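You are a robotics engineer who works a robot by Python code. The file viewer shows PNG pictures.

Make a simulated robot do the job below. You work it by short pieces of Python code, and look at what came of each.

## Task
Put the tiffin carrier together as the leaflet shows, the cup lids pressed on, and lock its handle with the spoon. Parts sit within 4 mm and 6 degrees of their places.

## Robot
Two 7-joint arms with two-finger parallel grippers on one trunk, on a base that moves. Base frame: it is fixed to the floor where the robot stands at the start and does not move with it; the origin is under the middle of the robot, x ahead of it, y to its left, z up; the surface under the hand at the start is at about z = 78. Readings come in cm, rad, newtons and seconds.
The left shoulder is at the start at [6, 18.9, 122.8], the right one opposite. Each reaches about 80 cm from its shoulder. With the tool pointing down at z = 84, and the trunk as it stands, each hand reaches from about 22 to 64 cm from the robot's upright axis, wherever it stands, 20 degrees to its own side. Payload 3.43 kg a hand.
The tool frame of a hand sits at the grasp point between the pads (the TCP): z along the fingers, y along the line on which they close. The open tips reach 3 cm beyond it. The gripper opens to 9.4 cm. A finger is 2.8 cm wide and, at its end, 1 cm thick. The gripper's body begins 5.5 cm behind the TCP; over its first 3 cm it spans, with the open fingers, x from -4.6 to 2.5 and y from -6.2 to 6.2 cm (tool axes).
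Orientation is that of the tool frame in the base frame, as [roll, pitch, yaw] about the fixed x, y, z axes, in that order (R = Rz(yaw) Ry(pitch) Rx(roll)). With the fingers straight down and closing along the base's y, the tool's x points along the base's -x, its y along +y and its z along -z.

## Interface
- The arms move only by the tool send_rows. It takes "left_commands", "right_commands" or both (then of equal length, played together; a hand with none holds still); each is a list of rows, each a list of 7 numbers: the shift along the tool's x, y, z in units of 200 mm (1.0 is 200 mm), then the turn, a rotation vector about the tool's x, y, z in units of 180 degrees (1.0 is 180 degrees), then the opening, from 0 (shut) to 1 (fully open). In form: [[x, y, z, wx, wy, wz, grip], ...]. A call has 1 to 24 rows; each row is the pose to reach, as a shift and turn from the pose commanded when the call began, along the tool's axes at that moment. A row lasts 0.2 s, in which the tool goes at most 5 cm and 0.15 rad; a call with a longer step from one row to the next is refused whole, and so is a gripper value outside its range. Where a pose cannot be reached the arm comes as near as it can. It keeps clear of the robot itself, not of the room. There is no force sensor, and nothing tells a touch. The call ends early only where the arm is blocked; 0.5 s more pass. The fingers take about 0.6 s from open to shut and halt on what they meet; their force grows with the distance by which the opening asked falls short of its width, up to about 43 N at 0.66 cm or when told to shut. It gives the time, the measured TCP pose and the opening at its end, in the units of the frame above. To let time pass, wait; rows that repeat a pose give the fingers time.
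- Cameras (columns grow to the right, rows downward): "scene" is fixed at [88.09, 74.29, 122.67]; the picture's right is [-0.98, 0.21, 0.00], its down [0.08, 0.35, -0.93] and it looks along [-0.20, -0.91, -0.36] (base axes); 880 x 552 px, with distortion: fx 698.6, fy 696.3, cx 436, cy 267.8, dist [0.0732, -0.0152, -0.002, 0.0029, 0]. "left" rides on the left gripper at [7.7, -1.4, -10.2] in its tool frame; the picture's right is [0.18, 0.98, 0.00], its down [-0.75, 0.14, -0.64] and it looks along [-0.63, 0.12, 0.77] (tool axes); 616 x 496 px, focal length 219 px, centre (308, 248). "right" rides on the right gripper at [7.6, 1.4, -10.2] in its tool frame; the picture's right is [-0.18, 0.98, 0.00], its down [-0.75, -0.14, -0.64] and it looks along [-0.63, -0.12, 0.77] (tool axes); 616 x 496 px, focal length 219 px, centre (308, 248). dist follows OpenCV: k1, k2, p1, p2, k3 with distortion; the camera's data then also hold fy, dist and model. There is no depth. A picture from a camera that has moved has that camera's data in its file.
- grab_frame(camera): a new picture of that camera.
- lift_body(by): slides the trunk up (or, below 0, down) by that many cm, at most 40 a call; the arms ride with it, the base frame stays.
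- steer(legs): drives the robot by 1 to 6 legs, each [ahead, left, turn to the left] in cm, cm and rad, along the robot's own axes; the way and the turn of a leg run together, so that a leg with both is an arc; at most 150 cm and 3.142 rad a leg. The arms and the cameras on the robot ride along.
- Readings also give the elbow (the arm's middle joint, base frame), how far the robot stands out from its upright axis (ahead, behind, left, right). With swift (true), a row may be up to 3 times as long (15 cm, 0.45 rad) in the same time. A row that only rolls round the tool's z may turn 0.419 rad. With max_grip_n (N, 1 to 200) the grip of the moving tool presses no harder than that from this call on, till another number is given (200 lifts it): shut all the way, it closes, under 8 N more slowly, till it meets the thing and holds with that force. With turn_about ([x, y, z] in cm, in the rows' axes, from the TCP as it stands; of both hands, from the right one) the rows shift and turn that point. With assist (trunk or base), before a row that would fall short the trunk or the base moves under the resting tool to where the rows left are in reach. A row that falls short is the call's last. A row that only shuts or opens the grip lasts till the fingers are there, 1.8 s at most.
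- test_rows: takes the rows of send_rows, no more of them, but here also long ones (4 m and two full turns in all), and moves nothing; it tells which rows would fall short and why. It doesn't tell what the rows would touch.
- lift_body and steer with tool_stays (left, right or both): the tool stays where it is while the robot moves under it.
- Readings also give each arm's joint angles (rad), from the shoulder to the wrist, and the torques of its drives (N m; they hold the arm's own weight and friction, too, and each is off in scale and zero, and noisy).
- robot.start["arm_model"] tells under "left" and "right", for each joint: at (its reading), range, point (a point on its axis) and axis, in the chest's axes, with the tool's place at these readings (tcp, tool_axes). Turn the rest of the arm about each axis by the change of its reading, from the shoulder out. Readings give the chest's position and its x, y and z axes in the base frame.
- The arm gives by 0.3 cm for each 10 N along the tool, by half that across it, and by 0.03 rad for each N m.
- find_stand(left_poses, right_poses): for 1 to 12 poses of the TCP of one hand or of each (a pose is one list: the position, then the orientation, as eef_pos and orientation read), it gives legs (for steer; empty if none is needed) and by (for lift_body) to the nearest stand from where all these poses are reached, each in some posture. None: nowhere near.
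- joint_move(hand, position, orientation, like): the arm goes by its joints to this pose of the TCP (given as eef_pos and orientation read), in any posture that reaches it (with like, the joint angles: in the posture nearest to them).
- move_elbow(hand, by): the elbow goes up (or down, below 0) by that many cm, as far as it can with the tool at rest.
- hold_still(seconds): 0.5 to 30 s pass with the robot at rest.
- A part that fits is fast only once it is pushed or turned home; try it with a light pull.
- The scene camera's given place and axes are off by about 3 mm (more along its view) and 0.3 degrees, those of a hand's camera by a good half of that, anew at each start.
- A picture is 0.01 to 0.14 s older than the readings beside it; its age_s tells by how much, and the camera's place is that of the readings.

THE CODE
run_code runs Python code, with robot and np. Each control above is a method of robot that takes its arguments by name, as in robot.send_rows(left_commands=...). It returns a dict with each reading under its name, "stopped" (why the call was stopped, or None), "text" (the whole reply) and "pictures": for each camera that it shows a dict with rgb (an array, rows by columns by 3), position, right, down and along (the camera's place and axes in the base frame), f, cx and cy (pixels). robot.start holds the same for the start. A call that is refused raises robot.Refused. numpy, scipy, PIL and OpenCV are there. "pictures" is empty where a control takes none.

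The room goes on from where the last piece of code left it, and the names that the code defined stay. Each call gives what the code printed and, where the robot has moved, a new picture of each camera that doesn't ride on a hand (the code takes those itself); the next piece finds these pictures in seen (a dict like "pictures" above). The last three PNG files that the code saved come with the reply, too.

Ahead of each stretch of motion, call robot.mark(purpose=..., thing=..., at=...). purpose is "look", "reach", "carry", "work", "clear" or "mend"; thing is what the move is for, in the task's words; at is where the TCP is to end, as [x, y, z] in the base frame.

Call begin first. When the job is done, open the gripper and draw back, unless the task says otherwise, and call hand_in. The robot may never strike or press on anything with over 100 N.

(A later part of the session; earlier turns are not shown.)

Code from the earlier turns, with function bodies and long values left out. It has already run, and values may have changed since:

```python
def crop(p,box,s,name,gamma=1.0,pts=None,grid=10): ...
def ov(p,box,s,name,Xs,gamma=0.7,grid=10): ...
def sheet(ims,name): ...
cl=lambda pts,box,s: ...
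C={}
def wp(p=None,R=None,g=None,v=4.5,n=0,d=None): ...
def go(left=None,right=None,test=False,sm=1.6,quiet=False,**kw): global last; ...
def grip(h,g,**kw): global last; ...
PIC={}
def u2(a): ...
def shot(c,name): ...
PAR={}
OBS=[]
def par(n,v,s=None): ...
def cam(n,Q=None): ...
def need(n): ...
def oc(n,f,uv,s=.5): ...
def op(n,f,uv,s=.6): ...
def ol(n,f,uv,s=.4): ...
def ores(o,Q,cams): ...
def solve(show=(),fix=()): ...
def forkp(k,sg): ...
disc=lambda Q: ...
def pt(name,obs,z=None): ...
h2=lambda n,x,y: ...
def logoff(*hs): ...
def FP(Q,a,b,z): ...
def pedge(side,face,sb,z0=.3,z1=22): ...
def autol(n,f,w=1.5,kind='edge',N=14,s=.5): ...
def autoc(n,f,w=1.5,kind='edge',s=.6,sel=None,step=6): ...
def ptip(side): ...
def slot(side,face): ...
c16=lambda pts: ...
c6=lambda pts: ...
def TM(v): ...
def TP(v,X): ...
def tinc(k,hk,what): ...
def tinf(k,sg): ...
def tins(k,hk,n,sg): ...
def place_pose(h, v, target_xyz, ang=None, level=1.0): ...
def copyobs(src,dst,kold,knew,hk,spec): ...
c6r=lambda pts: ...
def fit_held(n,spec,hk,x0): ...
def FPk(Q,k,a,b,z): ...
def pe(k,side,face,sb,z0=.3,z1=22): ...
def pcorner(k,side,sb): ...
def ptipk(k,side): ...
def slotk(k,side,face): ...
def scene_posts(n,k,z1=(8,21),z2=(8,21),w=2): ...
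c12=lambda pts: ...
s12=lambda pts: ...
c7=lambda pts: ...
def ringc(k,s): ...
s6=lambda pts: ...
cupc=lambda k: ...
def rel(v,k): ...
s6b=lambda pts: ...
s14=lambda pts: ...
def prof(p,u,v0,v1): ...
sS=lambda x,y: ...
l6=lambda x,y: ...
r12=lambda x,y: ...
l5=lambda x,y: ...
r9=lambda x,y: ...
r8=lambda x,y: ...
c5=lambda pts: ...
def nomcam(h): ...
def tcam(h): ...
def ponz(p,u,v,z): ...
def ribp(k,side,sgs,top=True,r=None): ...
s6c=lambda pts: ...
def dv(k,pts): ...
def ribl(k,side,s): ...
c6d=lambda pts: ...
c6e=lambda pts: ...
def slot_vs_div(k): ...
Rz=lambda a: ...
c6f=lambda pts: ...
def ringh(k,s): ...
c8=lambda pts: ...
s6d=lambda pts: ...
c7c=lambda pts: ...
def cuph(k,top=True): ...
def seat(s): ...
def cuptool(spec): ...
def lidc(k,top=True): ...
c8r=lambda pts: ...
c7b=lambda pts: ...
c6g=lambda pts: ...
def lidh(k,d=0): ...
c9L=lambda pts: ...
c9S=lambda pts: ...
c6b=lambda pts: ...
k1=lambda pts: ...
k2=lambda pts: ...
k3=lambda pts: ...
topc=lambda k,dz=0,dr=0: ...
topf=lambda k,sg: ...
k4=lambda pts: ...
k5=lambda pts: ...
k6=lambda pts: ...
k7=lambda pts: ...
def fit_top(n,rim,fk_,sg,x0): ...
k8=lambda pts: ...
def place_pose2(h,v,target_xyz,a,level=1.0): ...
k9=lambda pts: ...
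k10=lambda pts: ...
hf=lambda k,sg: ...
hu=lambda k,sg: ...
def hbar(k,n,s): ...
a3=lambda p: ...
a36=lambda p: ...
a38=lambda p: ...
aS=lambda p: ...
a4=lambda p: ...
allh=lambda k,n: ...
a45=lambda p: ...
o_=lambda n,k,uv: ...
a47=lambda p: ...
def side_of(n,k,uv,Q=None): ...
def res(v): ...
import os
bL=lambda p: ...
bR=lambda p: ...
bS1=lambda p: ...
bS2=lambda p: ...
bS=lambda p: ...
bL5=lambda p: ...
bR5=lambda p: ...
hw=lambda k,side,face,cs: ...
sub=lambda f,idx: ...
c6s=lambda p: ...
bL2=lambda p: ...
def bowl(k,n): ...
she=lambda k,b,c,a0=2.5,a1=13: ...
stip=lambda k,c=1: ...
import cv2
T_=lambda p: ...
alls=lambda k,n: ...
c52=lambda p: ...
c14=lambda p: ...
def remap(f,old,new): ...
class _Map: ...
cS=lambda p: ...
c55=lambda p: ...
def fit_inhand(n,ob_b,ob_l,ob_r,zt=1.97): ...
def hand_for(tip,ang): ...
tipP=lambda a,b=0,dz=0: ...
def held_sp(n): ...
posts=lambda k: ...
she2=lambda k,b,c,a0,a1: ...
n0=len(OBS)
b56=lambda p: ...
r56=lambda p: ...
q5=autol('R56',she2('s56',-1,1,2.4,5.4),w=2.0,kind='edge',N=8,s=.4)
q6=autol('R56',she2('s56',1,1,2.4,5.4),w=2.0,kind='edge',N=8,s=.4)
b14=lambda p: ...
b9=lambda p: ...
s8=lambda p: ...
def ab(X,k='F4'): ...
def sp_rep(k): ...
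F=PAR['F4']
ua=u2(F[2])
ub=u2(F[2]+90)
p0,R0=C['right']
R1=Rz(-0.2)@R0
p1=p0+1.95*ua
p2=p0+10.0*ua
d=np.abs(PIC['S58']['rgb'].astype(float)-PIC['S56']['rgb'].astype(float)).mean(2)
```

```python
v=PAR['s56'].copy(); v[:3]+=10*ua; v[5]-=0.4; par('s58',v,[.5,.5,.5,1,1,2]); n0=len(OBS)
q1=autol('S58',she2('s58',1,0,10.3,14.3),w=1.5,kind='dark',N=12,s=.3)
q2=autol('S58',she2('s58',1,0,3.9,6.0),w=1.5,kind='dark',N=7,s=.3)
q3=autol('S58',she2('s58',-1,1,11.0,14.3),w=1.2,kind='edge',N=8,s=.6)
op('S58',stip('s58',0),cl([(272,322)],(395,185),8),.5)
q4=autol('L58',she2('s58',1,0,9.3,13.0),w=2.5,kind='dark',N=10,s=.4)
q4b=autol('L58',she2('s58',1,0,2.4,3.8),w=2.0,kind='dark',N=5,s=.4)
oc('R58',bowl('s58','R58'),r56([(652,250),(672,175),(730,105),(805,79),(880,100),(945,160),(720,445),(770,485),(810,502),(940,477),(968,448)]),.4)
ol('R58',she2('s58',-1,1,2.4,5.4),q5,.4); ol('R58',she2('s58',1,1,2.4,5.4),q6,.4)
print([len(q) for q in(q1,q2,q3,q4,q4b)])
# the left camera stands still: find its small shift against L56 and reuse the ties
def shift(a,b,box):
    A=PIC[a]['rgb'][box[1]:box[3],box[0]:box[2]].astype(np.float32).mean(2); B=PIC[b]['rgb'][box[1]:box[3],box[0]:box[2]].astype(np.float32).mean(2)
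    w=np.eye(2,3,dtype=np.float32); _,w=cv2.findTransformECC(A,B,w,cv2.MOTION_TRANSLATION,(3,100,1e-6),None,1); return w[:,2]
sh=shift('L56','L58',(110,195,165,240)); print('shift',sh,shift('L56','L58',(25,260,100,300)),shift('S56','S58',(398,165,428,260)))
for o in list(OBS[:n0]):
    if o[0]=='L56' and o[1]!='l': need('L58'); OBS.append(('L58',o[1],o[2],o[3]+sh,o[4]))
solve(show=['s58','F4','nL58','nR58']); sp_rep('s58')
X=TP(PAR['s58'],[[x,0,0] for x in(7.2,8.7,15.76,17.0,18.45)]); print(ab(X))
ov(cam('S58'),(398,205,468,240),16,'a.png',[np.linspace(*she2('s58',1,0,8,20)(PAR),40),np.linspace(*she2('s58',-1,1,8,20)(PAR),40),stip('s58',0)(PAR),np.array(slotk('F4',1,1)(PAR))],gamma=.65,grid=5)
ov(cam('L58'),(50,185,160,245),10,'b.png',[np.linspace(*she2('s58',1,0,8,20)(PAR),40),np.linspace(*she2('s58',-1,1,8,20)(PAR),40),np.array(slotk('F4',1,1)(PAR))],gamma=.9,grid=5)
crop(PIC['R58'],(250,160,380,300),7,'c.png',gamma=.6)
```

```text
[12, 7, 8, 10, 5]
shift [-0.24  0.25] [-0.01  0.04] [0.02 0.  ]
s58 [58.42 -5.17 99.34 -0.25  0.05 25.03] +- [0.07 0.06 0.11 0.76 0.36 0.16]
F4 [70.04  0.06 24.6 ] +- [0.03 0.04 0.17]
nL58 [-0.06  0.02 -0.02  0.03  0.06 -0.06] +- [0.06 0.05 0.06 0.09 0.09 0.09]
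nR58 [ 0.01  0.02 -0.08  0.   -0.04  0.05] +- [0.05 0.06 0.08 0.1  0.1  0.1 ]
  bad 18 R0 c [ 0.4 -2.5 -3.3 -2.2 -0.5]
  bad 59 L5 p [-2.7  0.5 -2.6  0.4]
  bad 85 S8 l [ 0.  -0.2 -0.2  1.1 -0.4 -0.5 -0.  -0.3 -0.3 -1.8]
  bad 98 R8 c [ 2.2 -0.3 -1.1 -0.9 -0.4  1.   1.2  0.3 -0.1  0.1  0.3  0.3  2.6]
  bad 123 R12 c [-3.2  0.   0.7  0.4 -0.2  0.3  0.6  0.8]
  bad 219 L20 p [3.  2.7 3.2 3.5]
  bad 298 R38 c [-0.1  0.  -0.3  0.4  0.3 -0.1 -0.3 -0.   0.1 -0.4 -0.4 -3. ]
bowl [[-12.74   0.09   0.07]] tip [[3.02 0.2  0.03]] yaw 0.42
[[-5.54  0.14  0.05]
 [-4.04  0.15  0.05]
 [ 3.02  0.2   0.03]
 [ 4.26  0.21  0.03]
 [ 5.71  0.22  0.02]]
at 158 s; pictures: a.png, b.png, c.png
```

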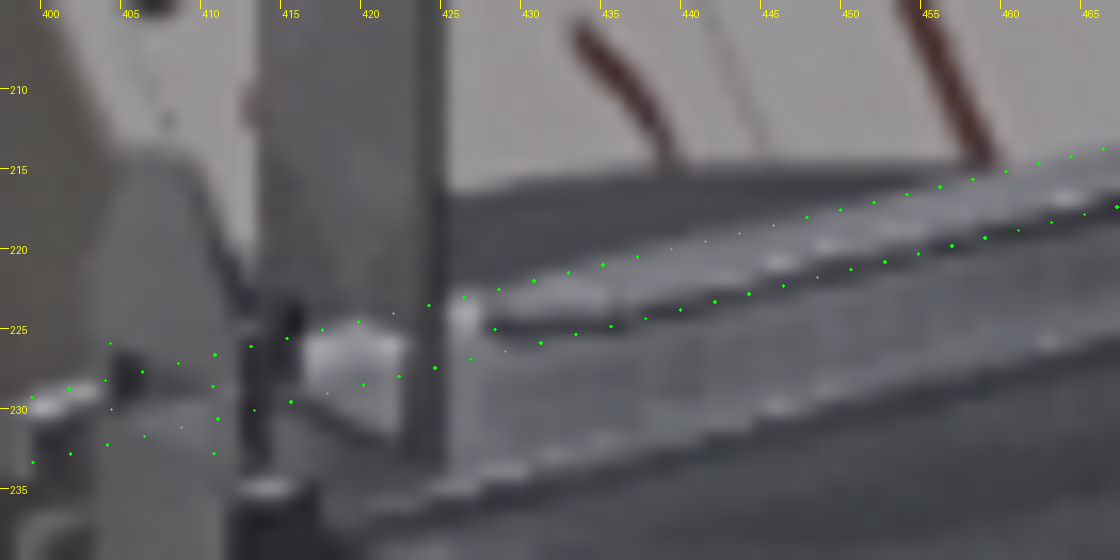

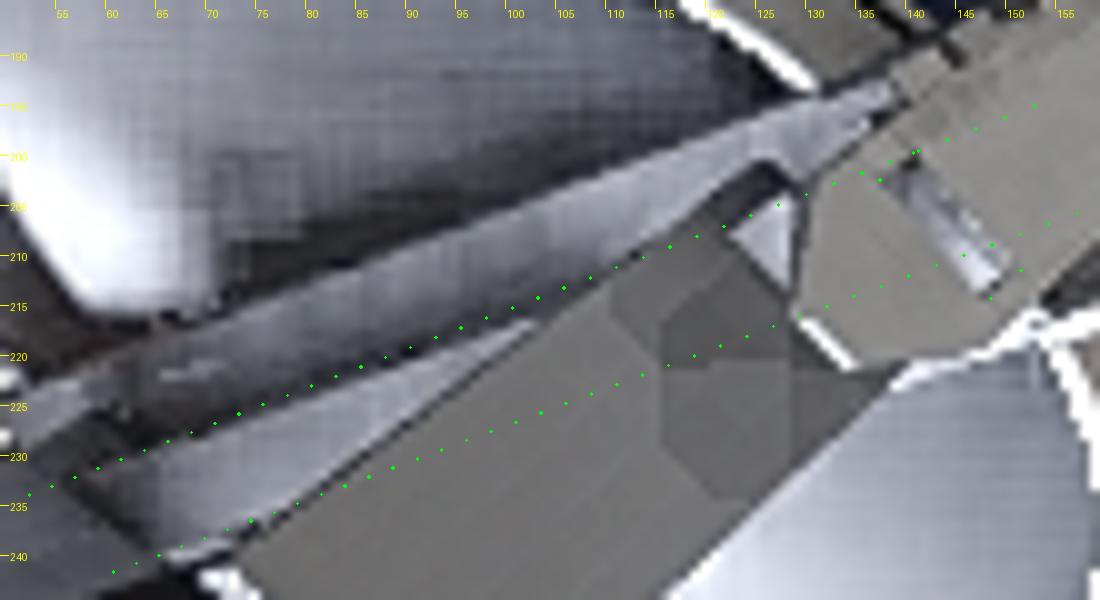

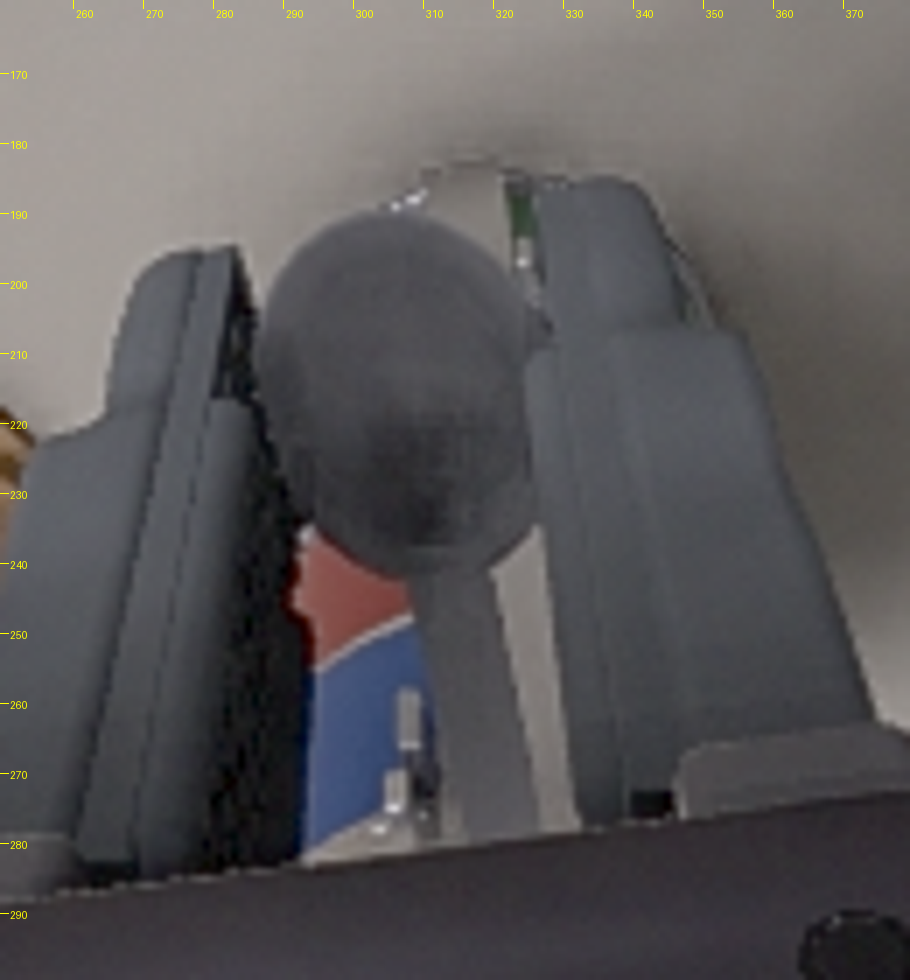

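```python
idx=[j for j in range(n0,len(OBS)) if OBS[j][0]=='L58' and OBS[j][1]=='l']; print(idx); del OBS[idx[0]]
g_=PIC['L58']['rgb'].astype(float).mean(2); pts=[]
for u in range(70,101,3):
    v0=int(round(228.0-(u-70)*0.372)); col=g_[v0-3:v0+4,u]; dcol=np.diff(col); k=dcol.argmax(); w=np.clip(dcol[max(k-1,0):k+2],0,None); pts.append((u,v0-3+.5+(w*np.arange(max(k-1,0),max(k-1,0)+len(w))).sum()/w.sum()))
print(np.round(pts,1).tolist())
ol('L58',she2('s58',1,1,9,13),pts,.35)
solve(show=['s58','F4']); sp_rep('s58')
X=TP(PAR['s58'],[[x,0,0] for x in(7.2,8.7,15.76,17.0,18.45)]); print(ab(X))
ov(cam('L58'),(50,185,160,245),10,'b.png',[np.linspace(*she2('s58',1,1,8,20)(PAR),40),np.linspace(*she2('s58',-1,1,8,20)(PAR),40),np.array(slotk('F4',1,1)(PAR))],gamma=.9,grid=5)
for o in OBS[n0:]:
    if o[1]=='l' or o[0]=='S58': print(o[0],o[1],(ores(o,PAR,{o[0]:cam(o[0])})*o[4]).round(1))
for o in OBS:
    if o[0] in('S48',) and o[1]=='p': print(o[0],o[1],(ores(o,PAR,{o[0]:cam(o[0])})*o[4]).round(1))
```

```text
[419, 420]
[[70.0, 228.3], [73.0, 227.0], [76.0, 225.8], [79.0, 224.7], [82.0, 223.7], [85.0, 222.6], [88.0, 221.6], [91.0, 220.5], [94.0, 219.3], [97.0, 218.5], [100.0, 217.4]]
s58 [58.39 -5.2  99.34 -0.42  0.12 24.67] +- [0.07 0.06 0.11 0.78 0.37 0.14]
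F4 [70.04  0.06 24.61] +- [0.03 0.04 0.17]
  bad 18 R0 c [ 0.4 -2.5 -3.3 -2.2 -0.5]
  bad 59 L5 p [-2.7  0.5 -2.6  0.4]
  bad 85 S8 l [ 0.  -0.2 -0.2  1.1 -0.4 -0.5 -0.  -0.3 -0.3 -1.8]
  bad 98 R8 c [ 2.2 -0.3 -1.1 -0.9 -0.4  1.   1.2  0.3 -0.1  0.1  0.3  0.3  2.6]
  bad 123 R12 c [-3.2  0.   0.7  0.4 -0.2  0.3  0.6  0.8]
  bad 219 L20 p [3.1 2.7 3.2 3.5]
  bad 298 R38 c [-0.1  0.  -0.3  0.4  0.3 -0.1 -0.2 -0.   0.1 -0.4 -0.5 -3. ]
bowl [[-12.78   0.07   0.07]] tip [[ 2.96  0.09 -0.01]] yaw 0.06
[[-5.58  0.08  0.03]
 [-4.08  0.08  0.02]
 [ 2.98  0.09 -0.01]
 [ 4.22  0.09 -0.02]
 [ 5.67  0.09 -0.03]]
S58 l [ 0.2  0.3  0.2  0.   0.   0.   0.  -0.  -0.   0.1  0.1  0.1]
S58 l [-0.  -0.  -0.  -0.1 -0.1 -0.1 -0.1]
S58 l [-0.1  0.  -0.2 -0.3 -0.2 -0.4 -0.4 -0.4]
S58 p [-0.2  0.4]
L58 l [-0.1 -0.1  0.  -0.  -0. ]
R58 l [ 0.  -0.  -0.1  0.1 -0.   0.  -0.   0. ]
R58 l [-0.1 -0.   0.   0.2 -0.1  0.1 -0.1 -0. ]
L58 l [-0.   0.1  0.3  0.3  0.1  0.1 -0.1 -0.1 -0.  -0.3 -0.3]
S48 p [-0.5  0.8  0.  -0.1]
S48 p [-0.6  0.8]
S48 p [ 0.   0.3 -0.3  0.8  0.8 -0.4  0.2 -0.3]
S48 p [ 0.1  0.2 -0.4  0.1  0.2  0.3]
S48 p [ 0.4 -0.2 -0.2  0.3 -0.3  0.2  0.3 -0.2]
S48 p [ 0.1 -0.3  0.1  0. ]
S48 p [1.4 0. ]
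S48 p [ 0.7  0.3 -0.3  0.4 -0.4 -0.2  0.6  0.2]
S48 p [-0.1 -0.1]
at 158 s; pictures: b.png
```

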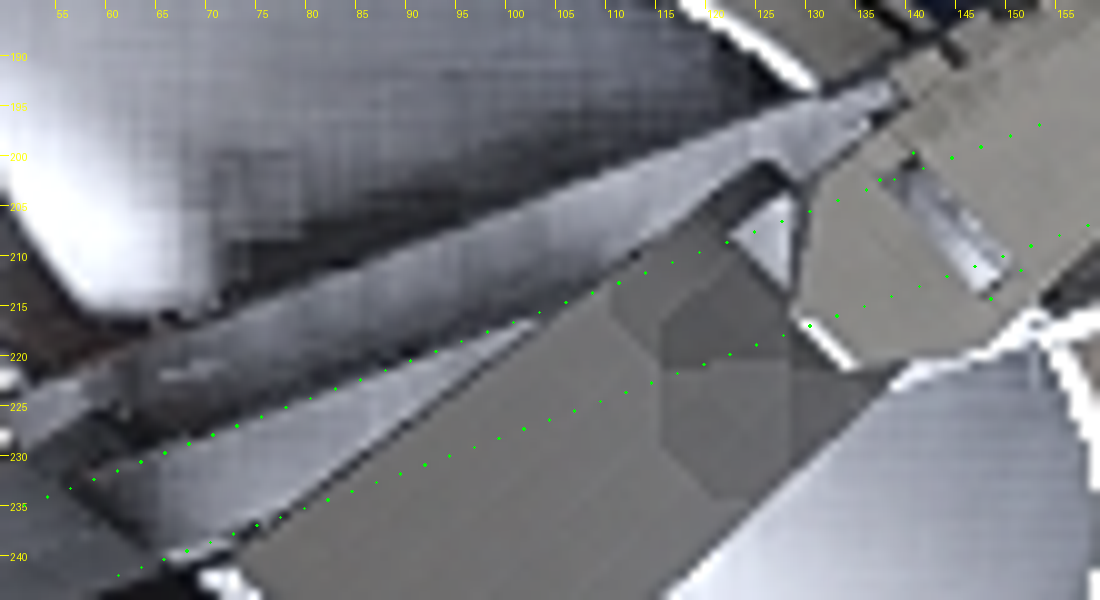

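```python
p3=p2+3.0*ua-0.06*ub
robot.mark(purpose='work',thing='spoon',at=[float(x) for x in p2+4.2*ua])
go(right=[wp(p2+1.0*ua-0.06*ub,R1,v=.5),wp(p2+2.2*ua-0.06*ub,R1,v=.5),wp(p3,R1,v=.35)],sm=0.5)
shot('right','R59');shot('scene','S59');shot('left','L59')
crop(PIC['S59'],(390,185,530,245),8,'a.png',gamma=.65,grid=10)
crop(PIC['L59'],(90,175,175,240),12,'b.png',gamma=.9,grid=5)
print(shift('S56','S59',(398,165,428,215)),shift('S56','S59',(398,240,440,330)),shift('L58','L59',(150,150,200,200)),shift('L58','L59',(25,262,100,300)))
```

```text
t 159.9 stopped None base [36.64, 22.8, -0.803] chest z 121.56
  left [ 89.03   5.88 105.98] x@85.1 z [-0.  0. -1.] gap 4.54 meas-cmd [ 0.03 -0.12 -0.02] [0.12 0.08 0.08] q [0.183, 0.405, 0.522, 1.408, -0.002, 0.806, -1.031]
  right [ 61.07  -3.88 101.21] x@204.0 z [-0.  0. -1.] gap 2.57 meas-cmd [ 0.    0.13 -0.05] [ 0.03  0.01 -0.11] q [-0.555, 0.326, 0.546, 1.777, 0.002, 0.492, -0.675]
[ 0.01 -0.01] [ 0.02 -0.03] [ 0.02 -0.04] [0.2  0.06]
at 160 s; pictures: scene, a.png, b.png
```

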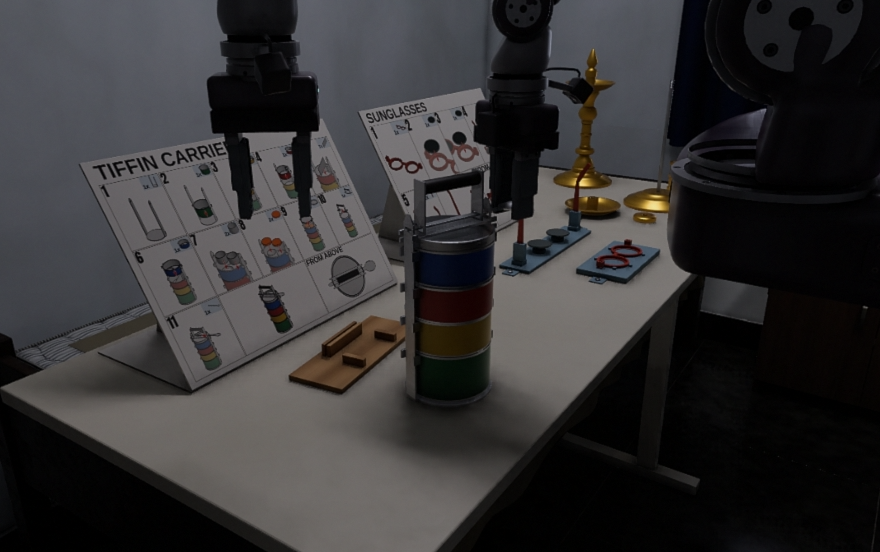

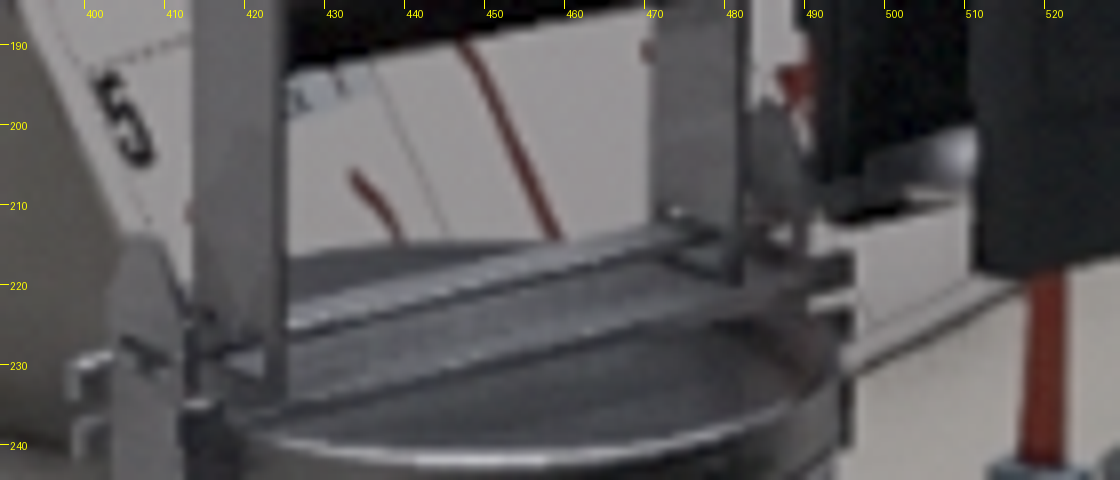

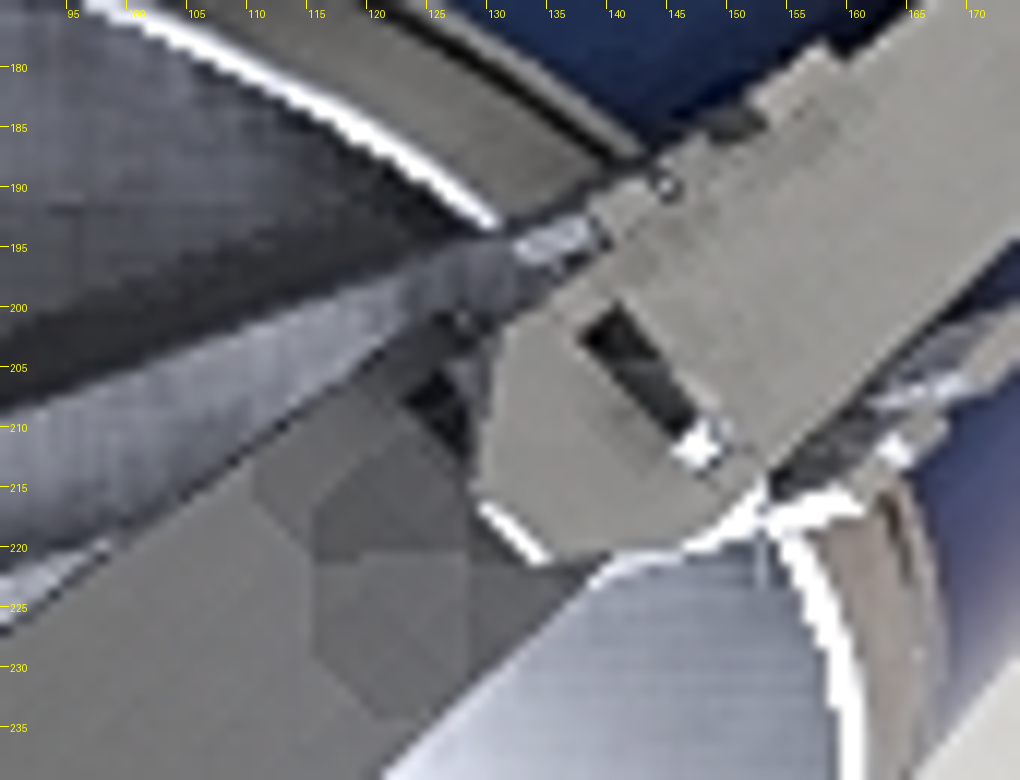

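```python
p4=p3+1.22*ua-0.03*ub
robot.mark(purpose='work',thing='spoon',at=[float(x) for x in p4])
go(right=[wp(p4,R1,v=.35)],sm=0.5)
shot('right','R60');shot('scene','S60');shot('left','L60')
crop(PIC['S60'],(385,190,455,250),15,'a.png',gamma=.65,grid=5)
crop(PIC['L60'],(110,175,185,240),13,'b.png',gamma=.9,grid=5)
crop(PIC['R60'],(265,160,365,295),7,'c.png',gamma=.6)
print(shift('S56','S60',(398,165,428,215)),shift('S56','S60',(398,240,440,330)),shift('L58','L60',(160,140,200,190)))
```

```text
t 161.1 stopped None base [36.64, 22.8, -0.803] chest z 121.56
  left [ 89.03   5.89 105.98] x@85.1 z [-0.  0. -1.] gap 4.54 meas-cmd [ 0.03 -0.11 -0.02] [0.12 0.08 0.08] q [0.183, 0.405, 0.522, 1.408, -0.002, 0.806, -1.031]
  right [ 62.23  -3.43 101.31] x@204.0 z [-0.  0. -1.] gap 2.57 meas-cmd [0.04 0.1  0.05] [ 0.03  0.01 -0.11] q [-0.578, 0.353, 0.532, 1.742, 0.0, 0.513, -0.653]
[-0.   -0.02] [ 0.02 -0.02] [0.05 0.  ]
at 161 s; pictures: scene, a.png, b.png, c.png
```

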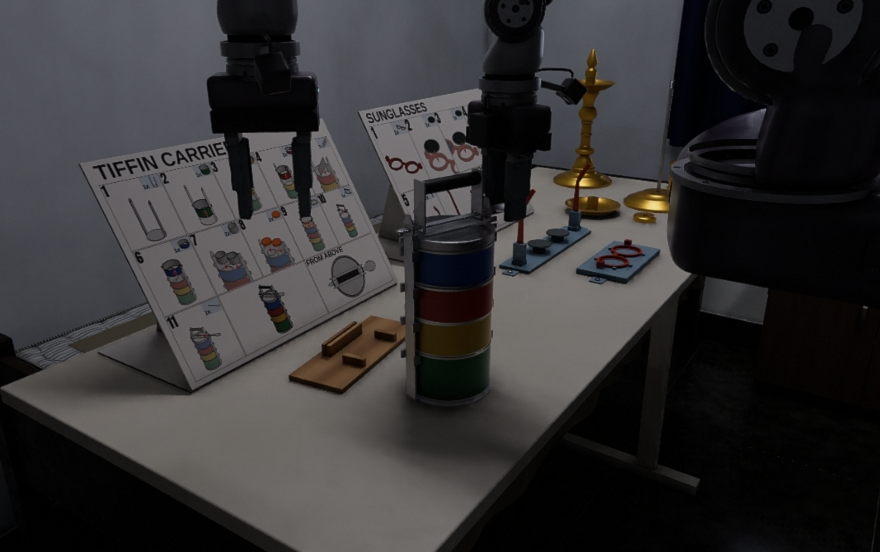

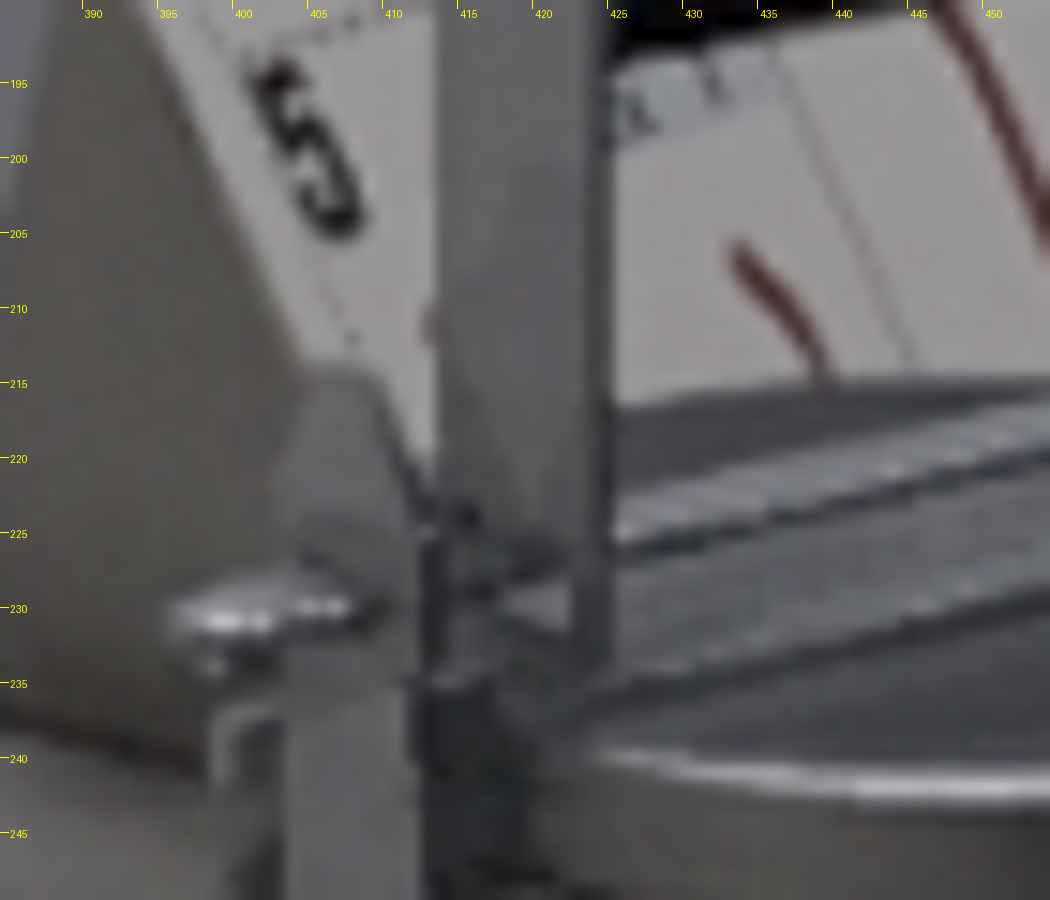

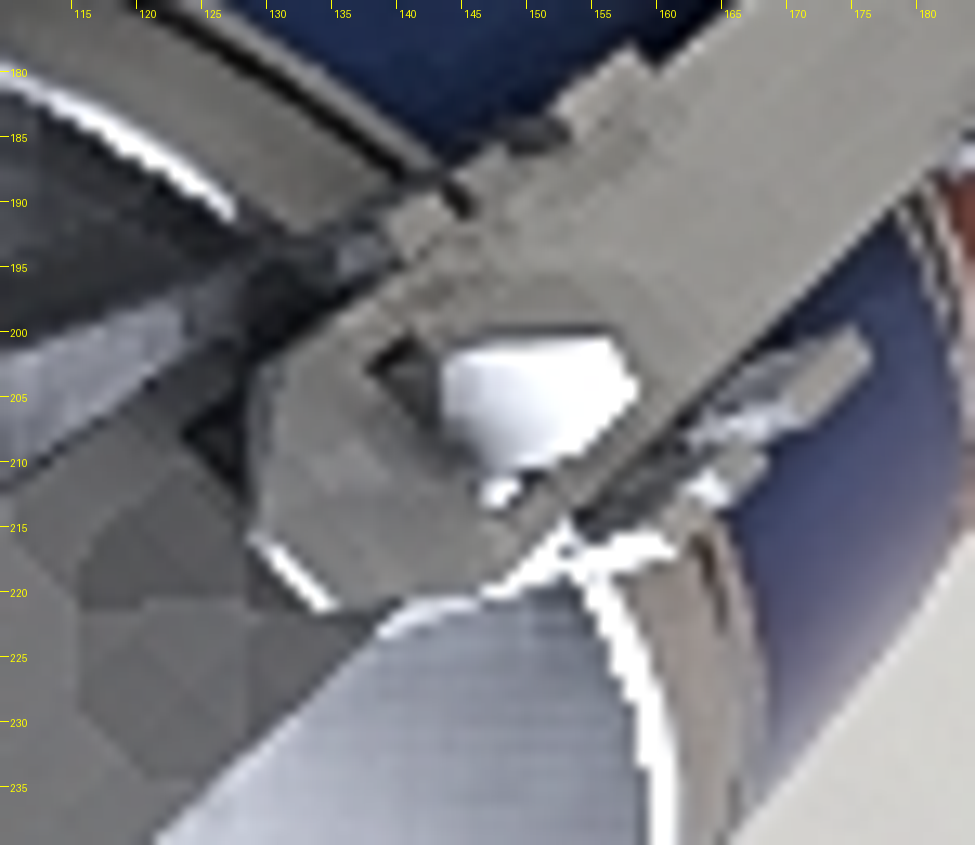

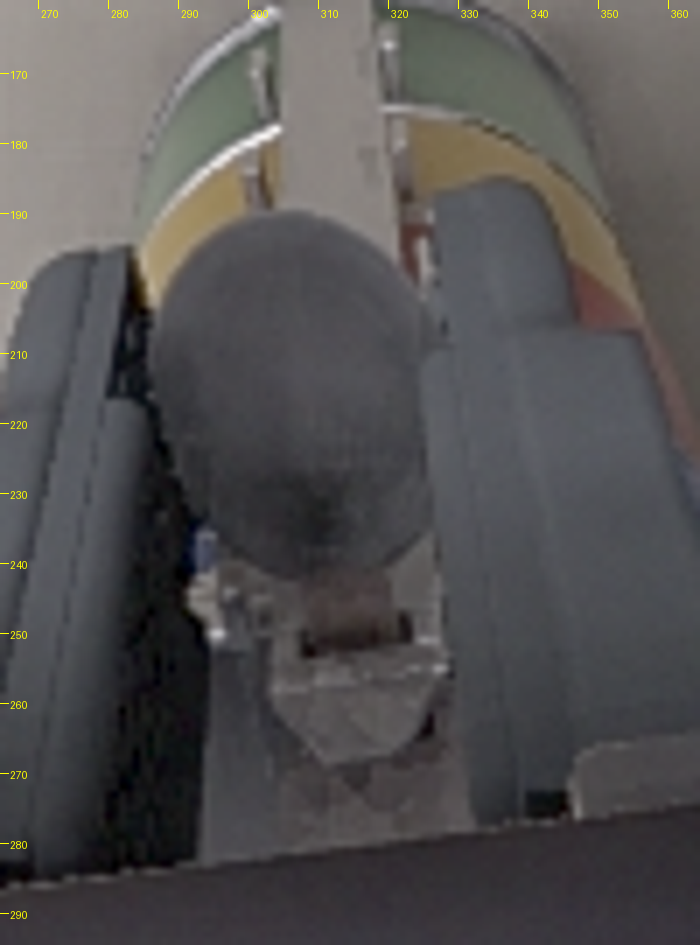

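```python
v=PAR['s58'].copy(); v[:3]+=4.22*ua-.09*ub; par('s60',v,[.5,.5,.5,1,1,2]); n0=len(OBS)
b13=lambda p:cl(p,(110,175),13)
op('L60',stip('s60',1),b13([(622,362)]),.5)
op('L60',sub(slotk('F4',1,1),[1,2]),b13([(368,367),(412,335)]),.5)
op('L60',sub(pcorner('F4',1,1),[0]),b13([(262,535)]),.6); op('L60',sub(pcorner('F4',1,-1),[0]),b13([(338,603)]),.6)
op('S60',stip('s60',0),cl([(185,628)],(385,190),15),.6)
autol('S60',she2('s60',1,0,6.0,11.5),w=1.5,kind='dark',N=12,s=.3)
oc('R60',bowl('s60','R60'),r56([(652,250),(672,175),(730,105),(805,79),(880,100),(945,160),(720,445),(770,485),(810,502),(940,477),(968,448)]),.4)
r7=lambda p:cl(p,(265,160),7)
op('R60',sub(slotk('F4',-1,1),[0,1]),r7([(302,658),(412,643)]),.6); op('R60',ptipk('F4',-1),r7([(358,762)]),.7)
solve(show=['s60','F4','sdim']); sp_rep('s60')
for o in OBS[n0:]: print(o[0],o[1],(ores(o,PAR,{o[0]:cam(o[0])})*o[4]).round(1))
```

```text
s60 [62.35 -3.45 99.3  -0.27 -0.32 24.91] +- [0.06 0.05 0.12 0.81 0.47 0.24]
F4 [70.05  0.06 24.61] +- [0.03 0.04 0.16]
sdim [ 2.01  1.4   0.39  0.45  0.11 15.72  0.  ] +- [0.01 0.01 0.05 0.01 0.02 0.05 0.03]
  bad 18 R0 c [ 0.4 -2.5 -3.3 -2.2 -0.5]
  bad 59 L5 p [-2.8  0.5 -2.7  0.4]
  bad 85 S8 l [ 0.  -0.2 -0.2  1.1 -0.4 -0.5 -0.  -0.3 -0.3 -1.8]
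  bad 98 R8 c [ 2.2 -0.3 -1.1 -0.9 -0.4  1.   1.2  0.3 -0.1  0.1  0.3  0.3  2.6]
  bad 123 R12 c [-3.2  0.   0.7  0.4 -0.2  0.3  0.6  0.8]
  bad 219 L20 p [3.2 2.8 3.4 3.5]
  bad 298 R38 c [-0.1  0.  -0.3  0.4  0.3 -0.1 -0.3 -0.   0.1 -0.4 -0.5 -3. ]
bowl [[-8.46  0.02  0.01]] tip [[7.26 0.1  0.06]] yaw 0.3
L60 p [-0.  -0.1]
L60 p [ 0.   0.1 -0.  -0.1]
L60 p [-0.4 -0.5]
L60 p [0.2 0.7]
S60 p [-0.3  0.3]
S60 l [-0.   0.1  0.  -0.  -0.1 -0.1 -0.1  0.1  0.1  0.   0.   0.1]
R60 c [-0.   0.2  0.2 -0.3 -0.1  0.4 -0.   0.   0.1  0.  -0. ]
R60 p [-0.7  0.   0.3 -0.3]
R60 p [0.5 0.3]
at 161 s; pictures: none, as the robot has not moved
```

```python
p0,R0=C['right']; pe_=p0-7*ua+np.array([0,0,9.0])
robot.mark(purpose='clear',thing='spoon',at=[float(x) for x in pe_])
grip('right',4.4)
go(right=[wp(p0+[0,0,2.5]-0.3*ua,R0,v=1.6),wp(p0+[0,0,5]-2*ua,R0,g=6,v=3),wp(pe_,R0,g=9.4,v=3.5)],sm=1.0)
shot('right','R61');shot('scene','S61');shot('left','L61')
crop(PIC['S61'],(370,155,540,415),4.5,'a.png',gamma=.6,grid=20)
crop(PIC['L61'],(0,120,240,310),5,'b.png',gamma=.9,grid=10)
crop(PIC['R61'],(230,110,410,290),6,'c.png',gamma=.65)
```

```text
right gap 4.39 None
t 163.4 stopped None base [36.64, 22.8, -0.803] chest z 121.56
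  left [ 89.03   5.86 105.97] x@85.1 z [-0.  0. -1.] gap 4.54 meas-cmd [ 0.03 -0.14 -0.03] [0.12 0.08 0.08] q [0.183, 0.408, 0.52, 1.407, -0.002, 0.808, -1.03]
  right [ 55.65  -6.53 110.37] x@204.3 z [ 0. -0. -1.] gap 9.39 meas-cmd [-0.17 -0.09  0.11] [-0.03 -0.01  0.12] q [-0.431, 0.037, 0.463, 1.957, -0.002, 0.681, -0.798]
at 163 s; pictures: scene, a.png, b.png, c.png
```

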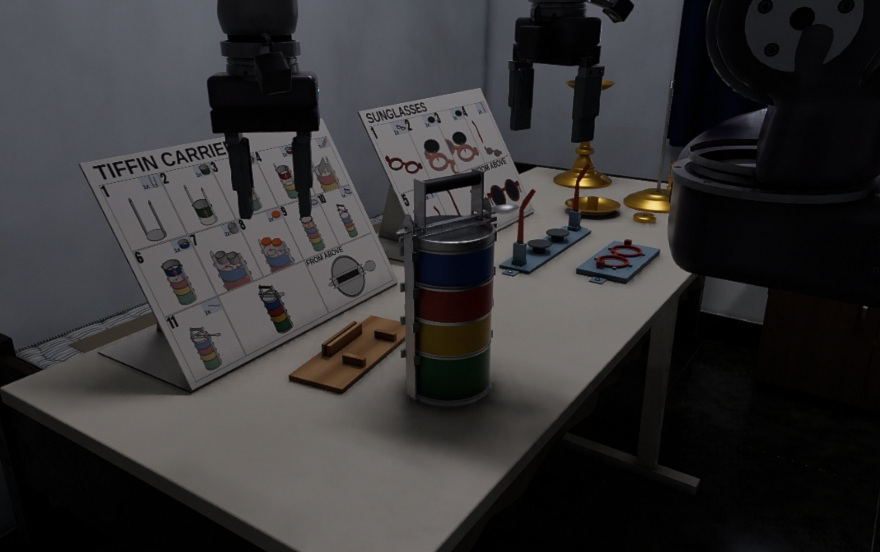

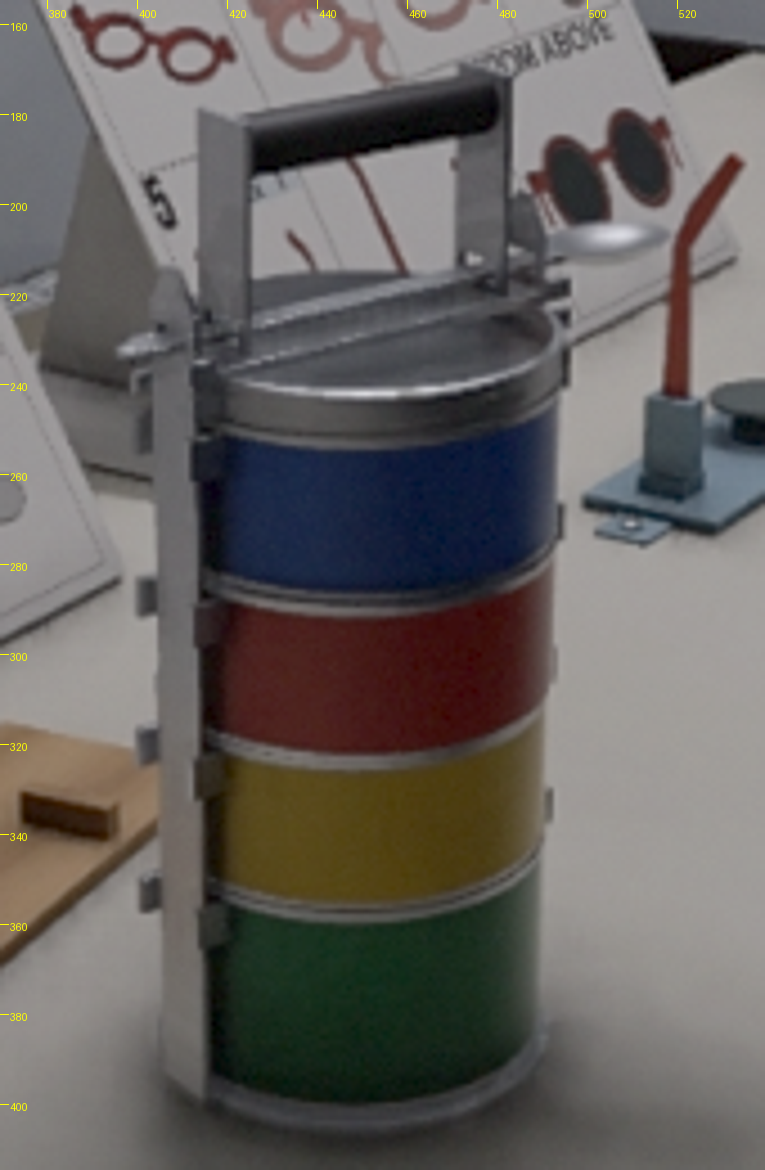

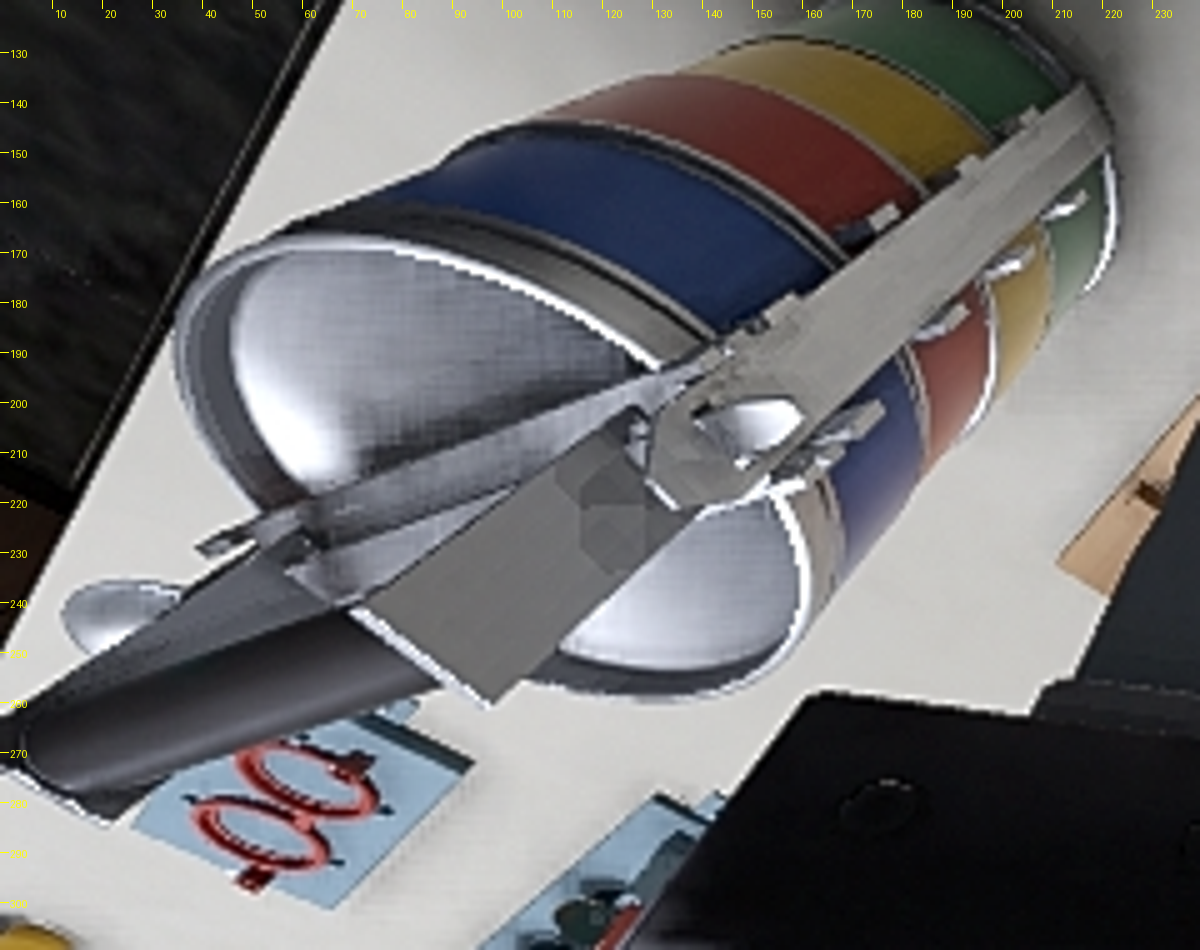

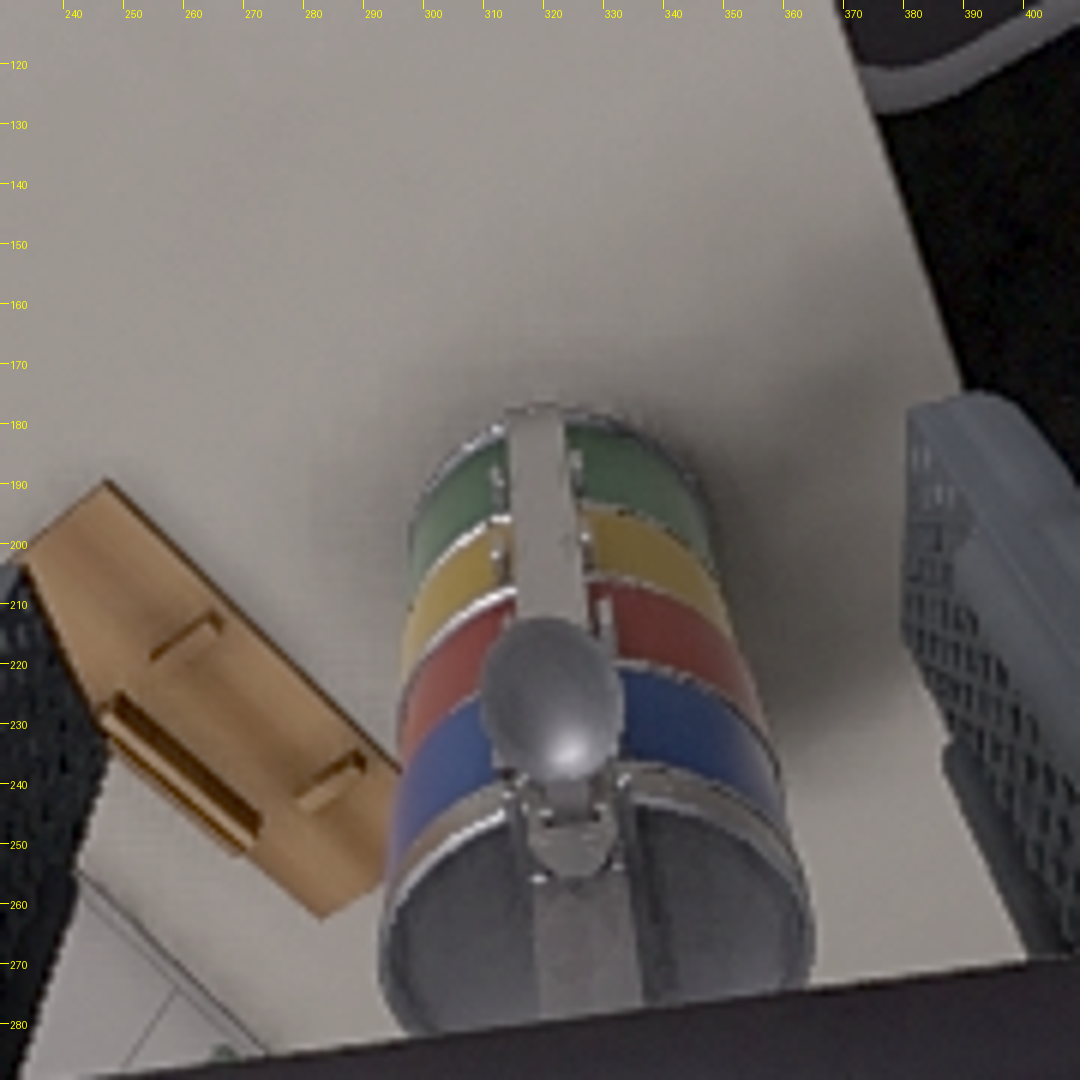

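```python
par('s61',PAR['s60'].copy(),[.5,.5,.5,2,2,2]); n0=len(OBS)
l5=lambda p:cl(p,(0,120),5)
op('L61',stip('s61',1),l5([(797,408)]),.6)
oc('L61',bowl('s61','L61'),l5([(63,615),(75,592),(110,581),(150,582),(75,642)]),.6)
op('L61',sub(pcorner('F4',1,1),[0]),l5([(650,481)]),.7); op('L61',sub(pcorner('F4',1,-1),[0]),l5([(680,507)]),.7); op('L61',hu('hF',[(1,1),(1,-1)]),l5([(348,608),(489,705)]),.7)
oc('S61',bowl('s61','S61'),cl([(560,232),(600,222),(645,222),(670,233),(650,250),(600,258)],(370,155),4.5),.6)
autol('S61',she2('s61',1,0,6.0,11.5),w=1.5,kind='dark',N=12,s=.3)
oc('R61',bowl('s61','R61'),cl([(481,690),(495,645),(545,617),(595,640),(622,700),(610,750),(505,750)],(230,110),6),.5)
op('R61',ptipk('F4',-1),cl([(575,875)],(230,110),6),.8)
solve(show=['s61','F4']); sp_rep('s61')
for k in ('gF','yF','rF','bF','tF','hF'): print(k,rel(PAR[k],'F4'))
print('cups',ab(PAR['lA'][:3])[:,:2],ab(PAR['lB'][:3])[:,:2],'frame start',PAR['frame'],'now',PAR['F4'])
sheet([crop(PIC[n],(60,30,720,420),1.0,'x.png',gamma=.65,grid=0) for n in('S','S61')],'a.png'); os.remove('x.png')
for nm,box in (('leaflet',(110,190,190,330)),('sunglasses leaflet',(362,95,420,150)),('temples plate',(515,225,590,272)),('frames plate',(578,243,660,284)),('lamp',(555,160,620,218)),('board',(290,350,335,392))): print(nm,shift('S','S61',box))
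```

```text
s61 [62.33 -3.45 99.22  1.52  0.99 24.71] +- [0.06 0.06 0.11 1.55 0.72 0.22]
F4 [70.05  0.05 24.62] +- [0.03 0.04 0.16]
  bad 18 R0 c [ 0.4 -2.5 -3.3 -2.2 -0.5]
  bad 59 L5 p [-2.8  0.5 -2.7  0.4]
  bad 85 S8 l [ 0.  -0.2 -0.2  1.1 -0.4 -0.5 -0.  -0.3 -0.3 -1.8]
  bad 98 R8 c [ 2.2 -0.3 -1.1 -0.9 -0.4  1.   1.2  0.3 -0.1  0.1  0.3  0.3  2.6]
  bad 123 R12 c [-3.2  0.   0.7  0.4 -0.2  0.3  0.6  0.8]
  bad 219 L20 p [3.3 2.8 3.4 3.5]
  bad 298 R38 c [-0.1  0.  -0.3  0.4  0.3 -0.1 -0.3 -0.   0.1 -0.4 -0.5 -3. ]
Traceback (most recent call last):
  File "code126", line 10, in <module>
    solve(show=['s61','F4']); sp_rep('s61')
    ~~~~~^^^^^^^^^^^^^^^^^^^
  File "code20", line 53, in solve
    if abs(rr).max()>3.5: print('  bad',j,o[0],o[1],(rr*o[4]).round(1))
       ~~~~~~~~~~~^^
ValueError: zero-size array to reduction operation maximum which has no identity
at 163 s; pictures: none, as the robot has not moved
```

```python
OBS[:]=[o for o in OBS if len(o[3])]
sp_rep('s61')
for k in ('gF','yF','rF','bF','tF','hF'): print(k,rel(PAR[k],'F4'))
print('cups',ab(PAR['lA'][:3])[:,:2],ab(PAR['lB'][:3])[:,:2],'frame start',PAR['frame'],'now',PAR['F4'])
sheet([crop(PIC[n],(60,30,720,420),1.0,'x.png',gamma=.65,grid=0) for n in('S','S61')],'a.png'); os.remove('x.png')
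for nm,box in (('leaflet',(110,190,190,330)),('sunglasses leaflet',(362,95,420,150)),('temples plate',(515,225,590,272)),('frames plate',(578,243,660,284)),('lamp',(555,160,620,218)),('board',(290,350,335,392))):
    try: print(nm,shift('S','S61',box))
    except Exception as e: print(nm,'no fit')
```

```text
bowl [[-8.47  0.03 -0.07]] tip [[ 7.25  0.05 -0.14]] yaw 0.09
gF along -0.19 across -0.01 z 84.19 tilt -0.0 -0.0 ang 0.3
yF along -0.11 across -0.08 z 88.57 tilt 0.1 0.2 ang -0.2
rF along -0.10 across 0.04 z 92.93 tilt -0.1 -0.0 ang -0.1
bF along -0.21 across -0.09 z 97.18 tilt 0.1 0.1 ang -0.5
tF along -0.18 across -0.18 z 98.27 tilt 0.3 0.2 ang -0.3
hF along -0.02 across -0.03 z 98.53 tilt 0.2 -0.4 ang -0.2
cups [[ 2.07 -0.19]] [[-2.6  -0.15]] frame start [70.07 -0.12 24.88] now [70.05  0.05 24.62]
leaflet [-0.01  0.  ]
sunglasses leaflet [-0.    0.01]
temples plate [-0.05 -0.22]
frames plate [-0.24 -0.11]
lamp [-0. -0.]
board [0.42 0.03]
at 163 s; pictures: a.png
```

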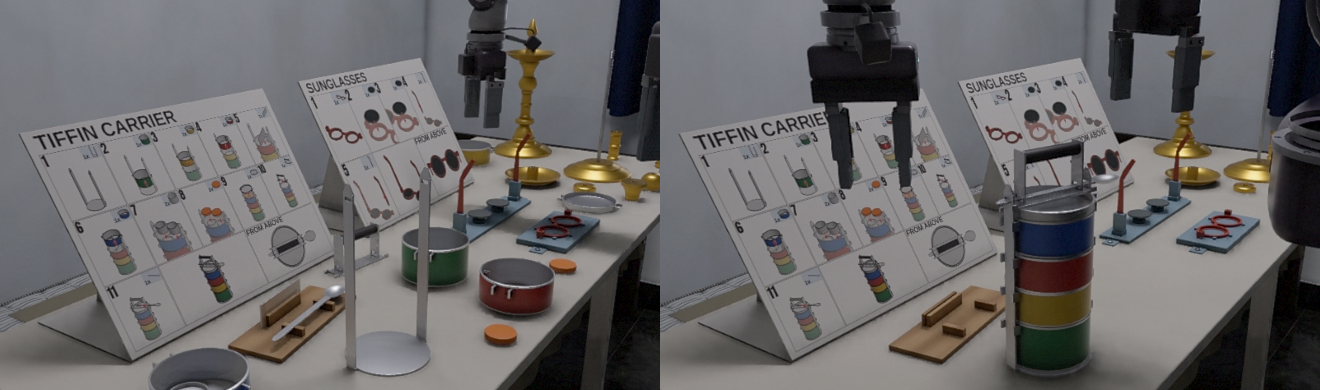

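Request:
hand_in()

```text
Handed in.
```

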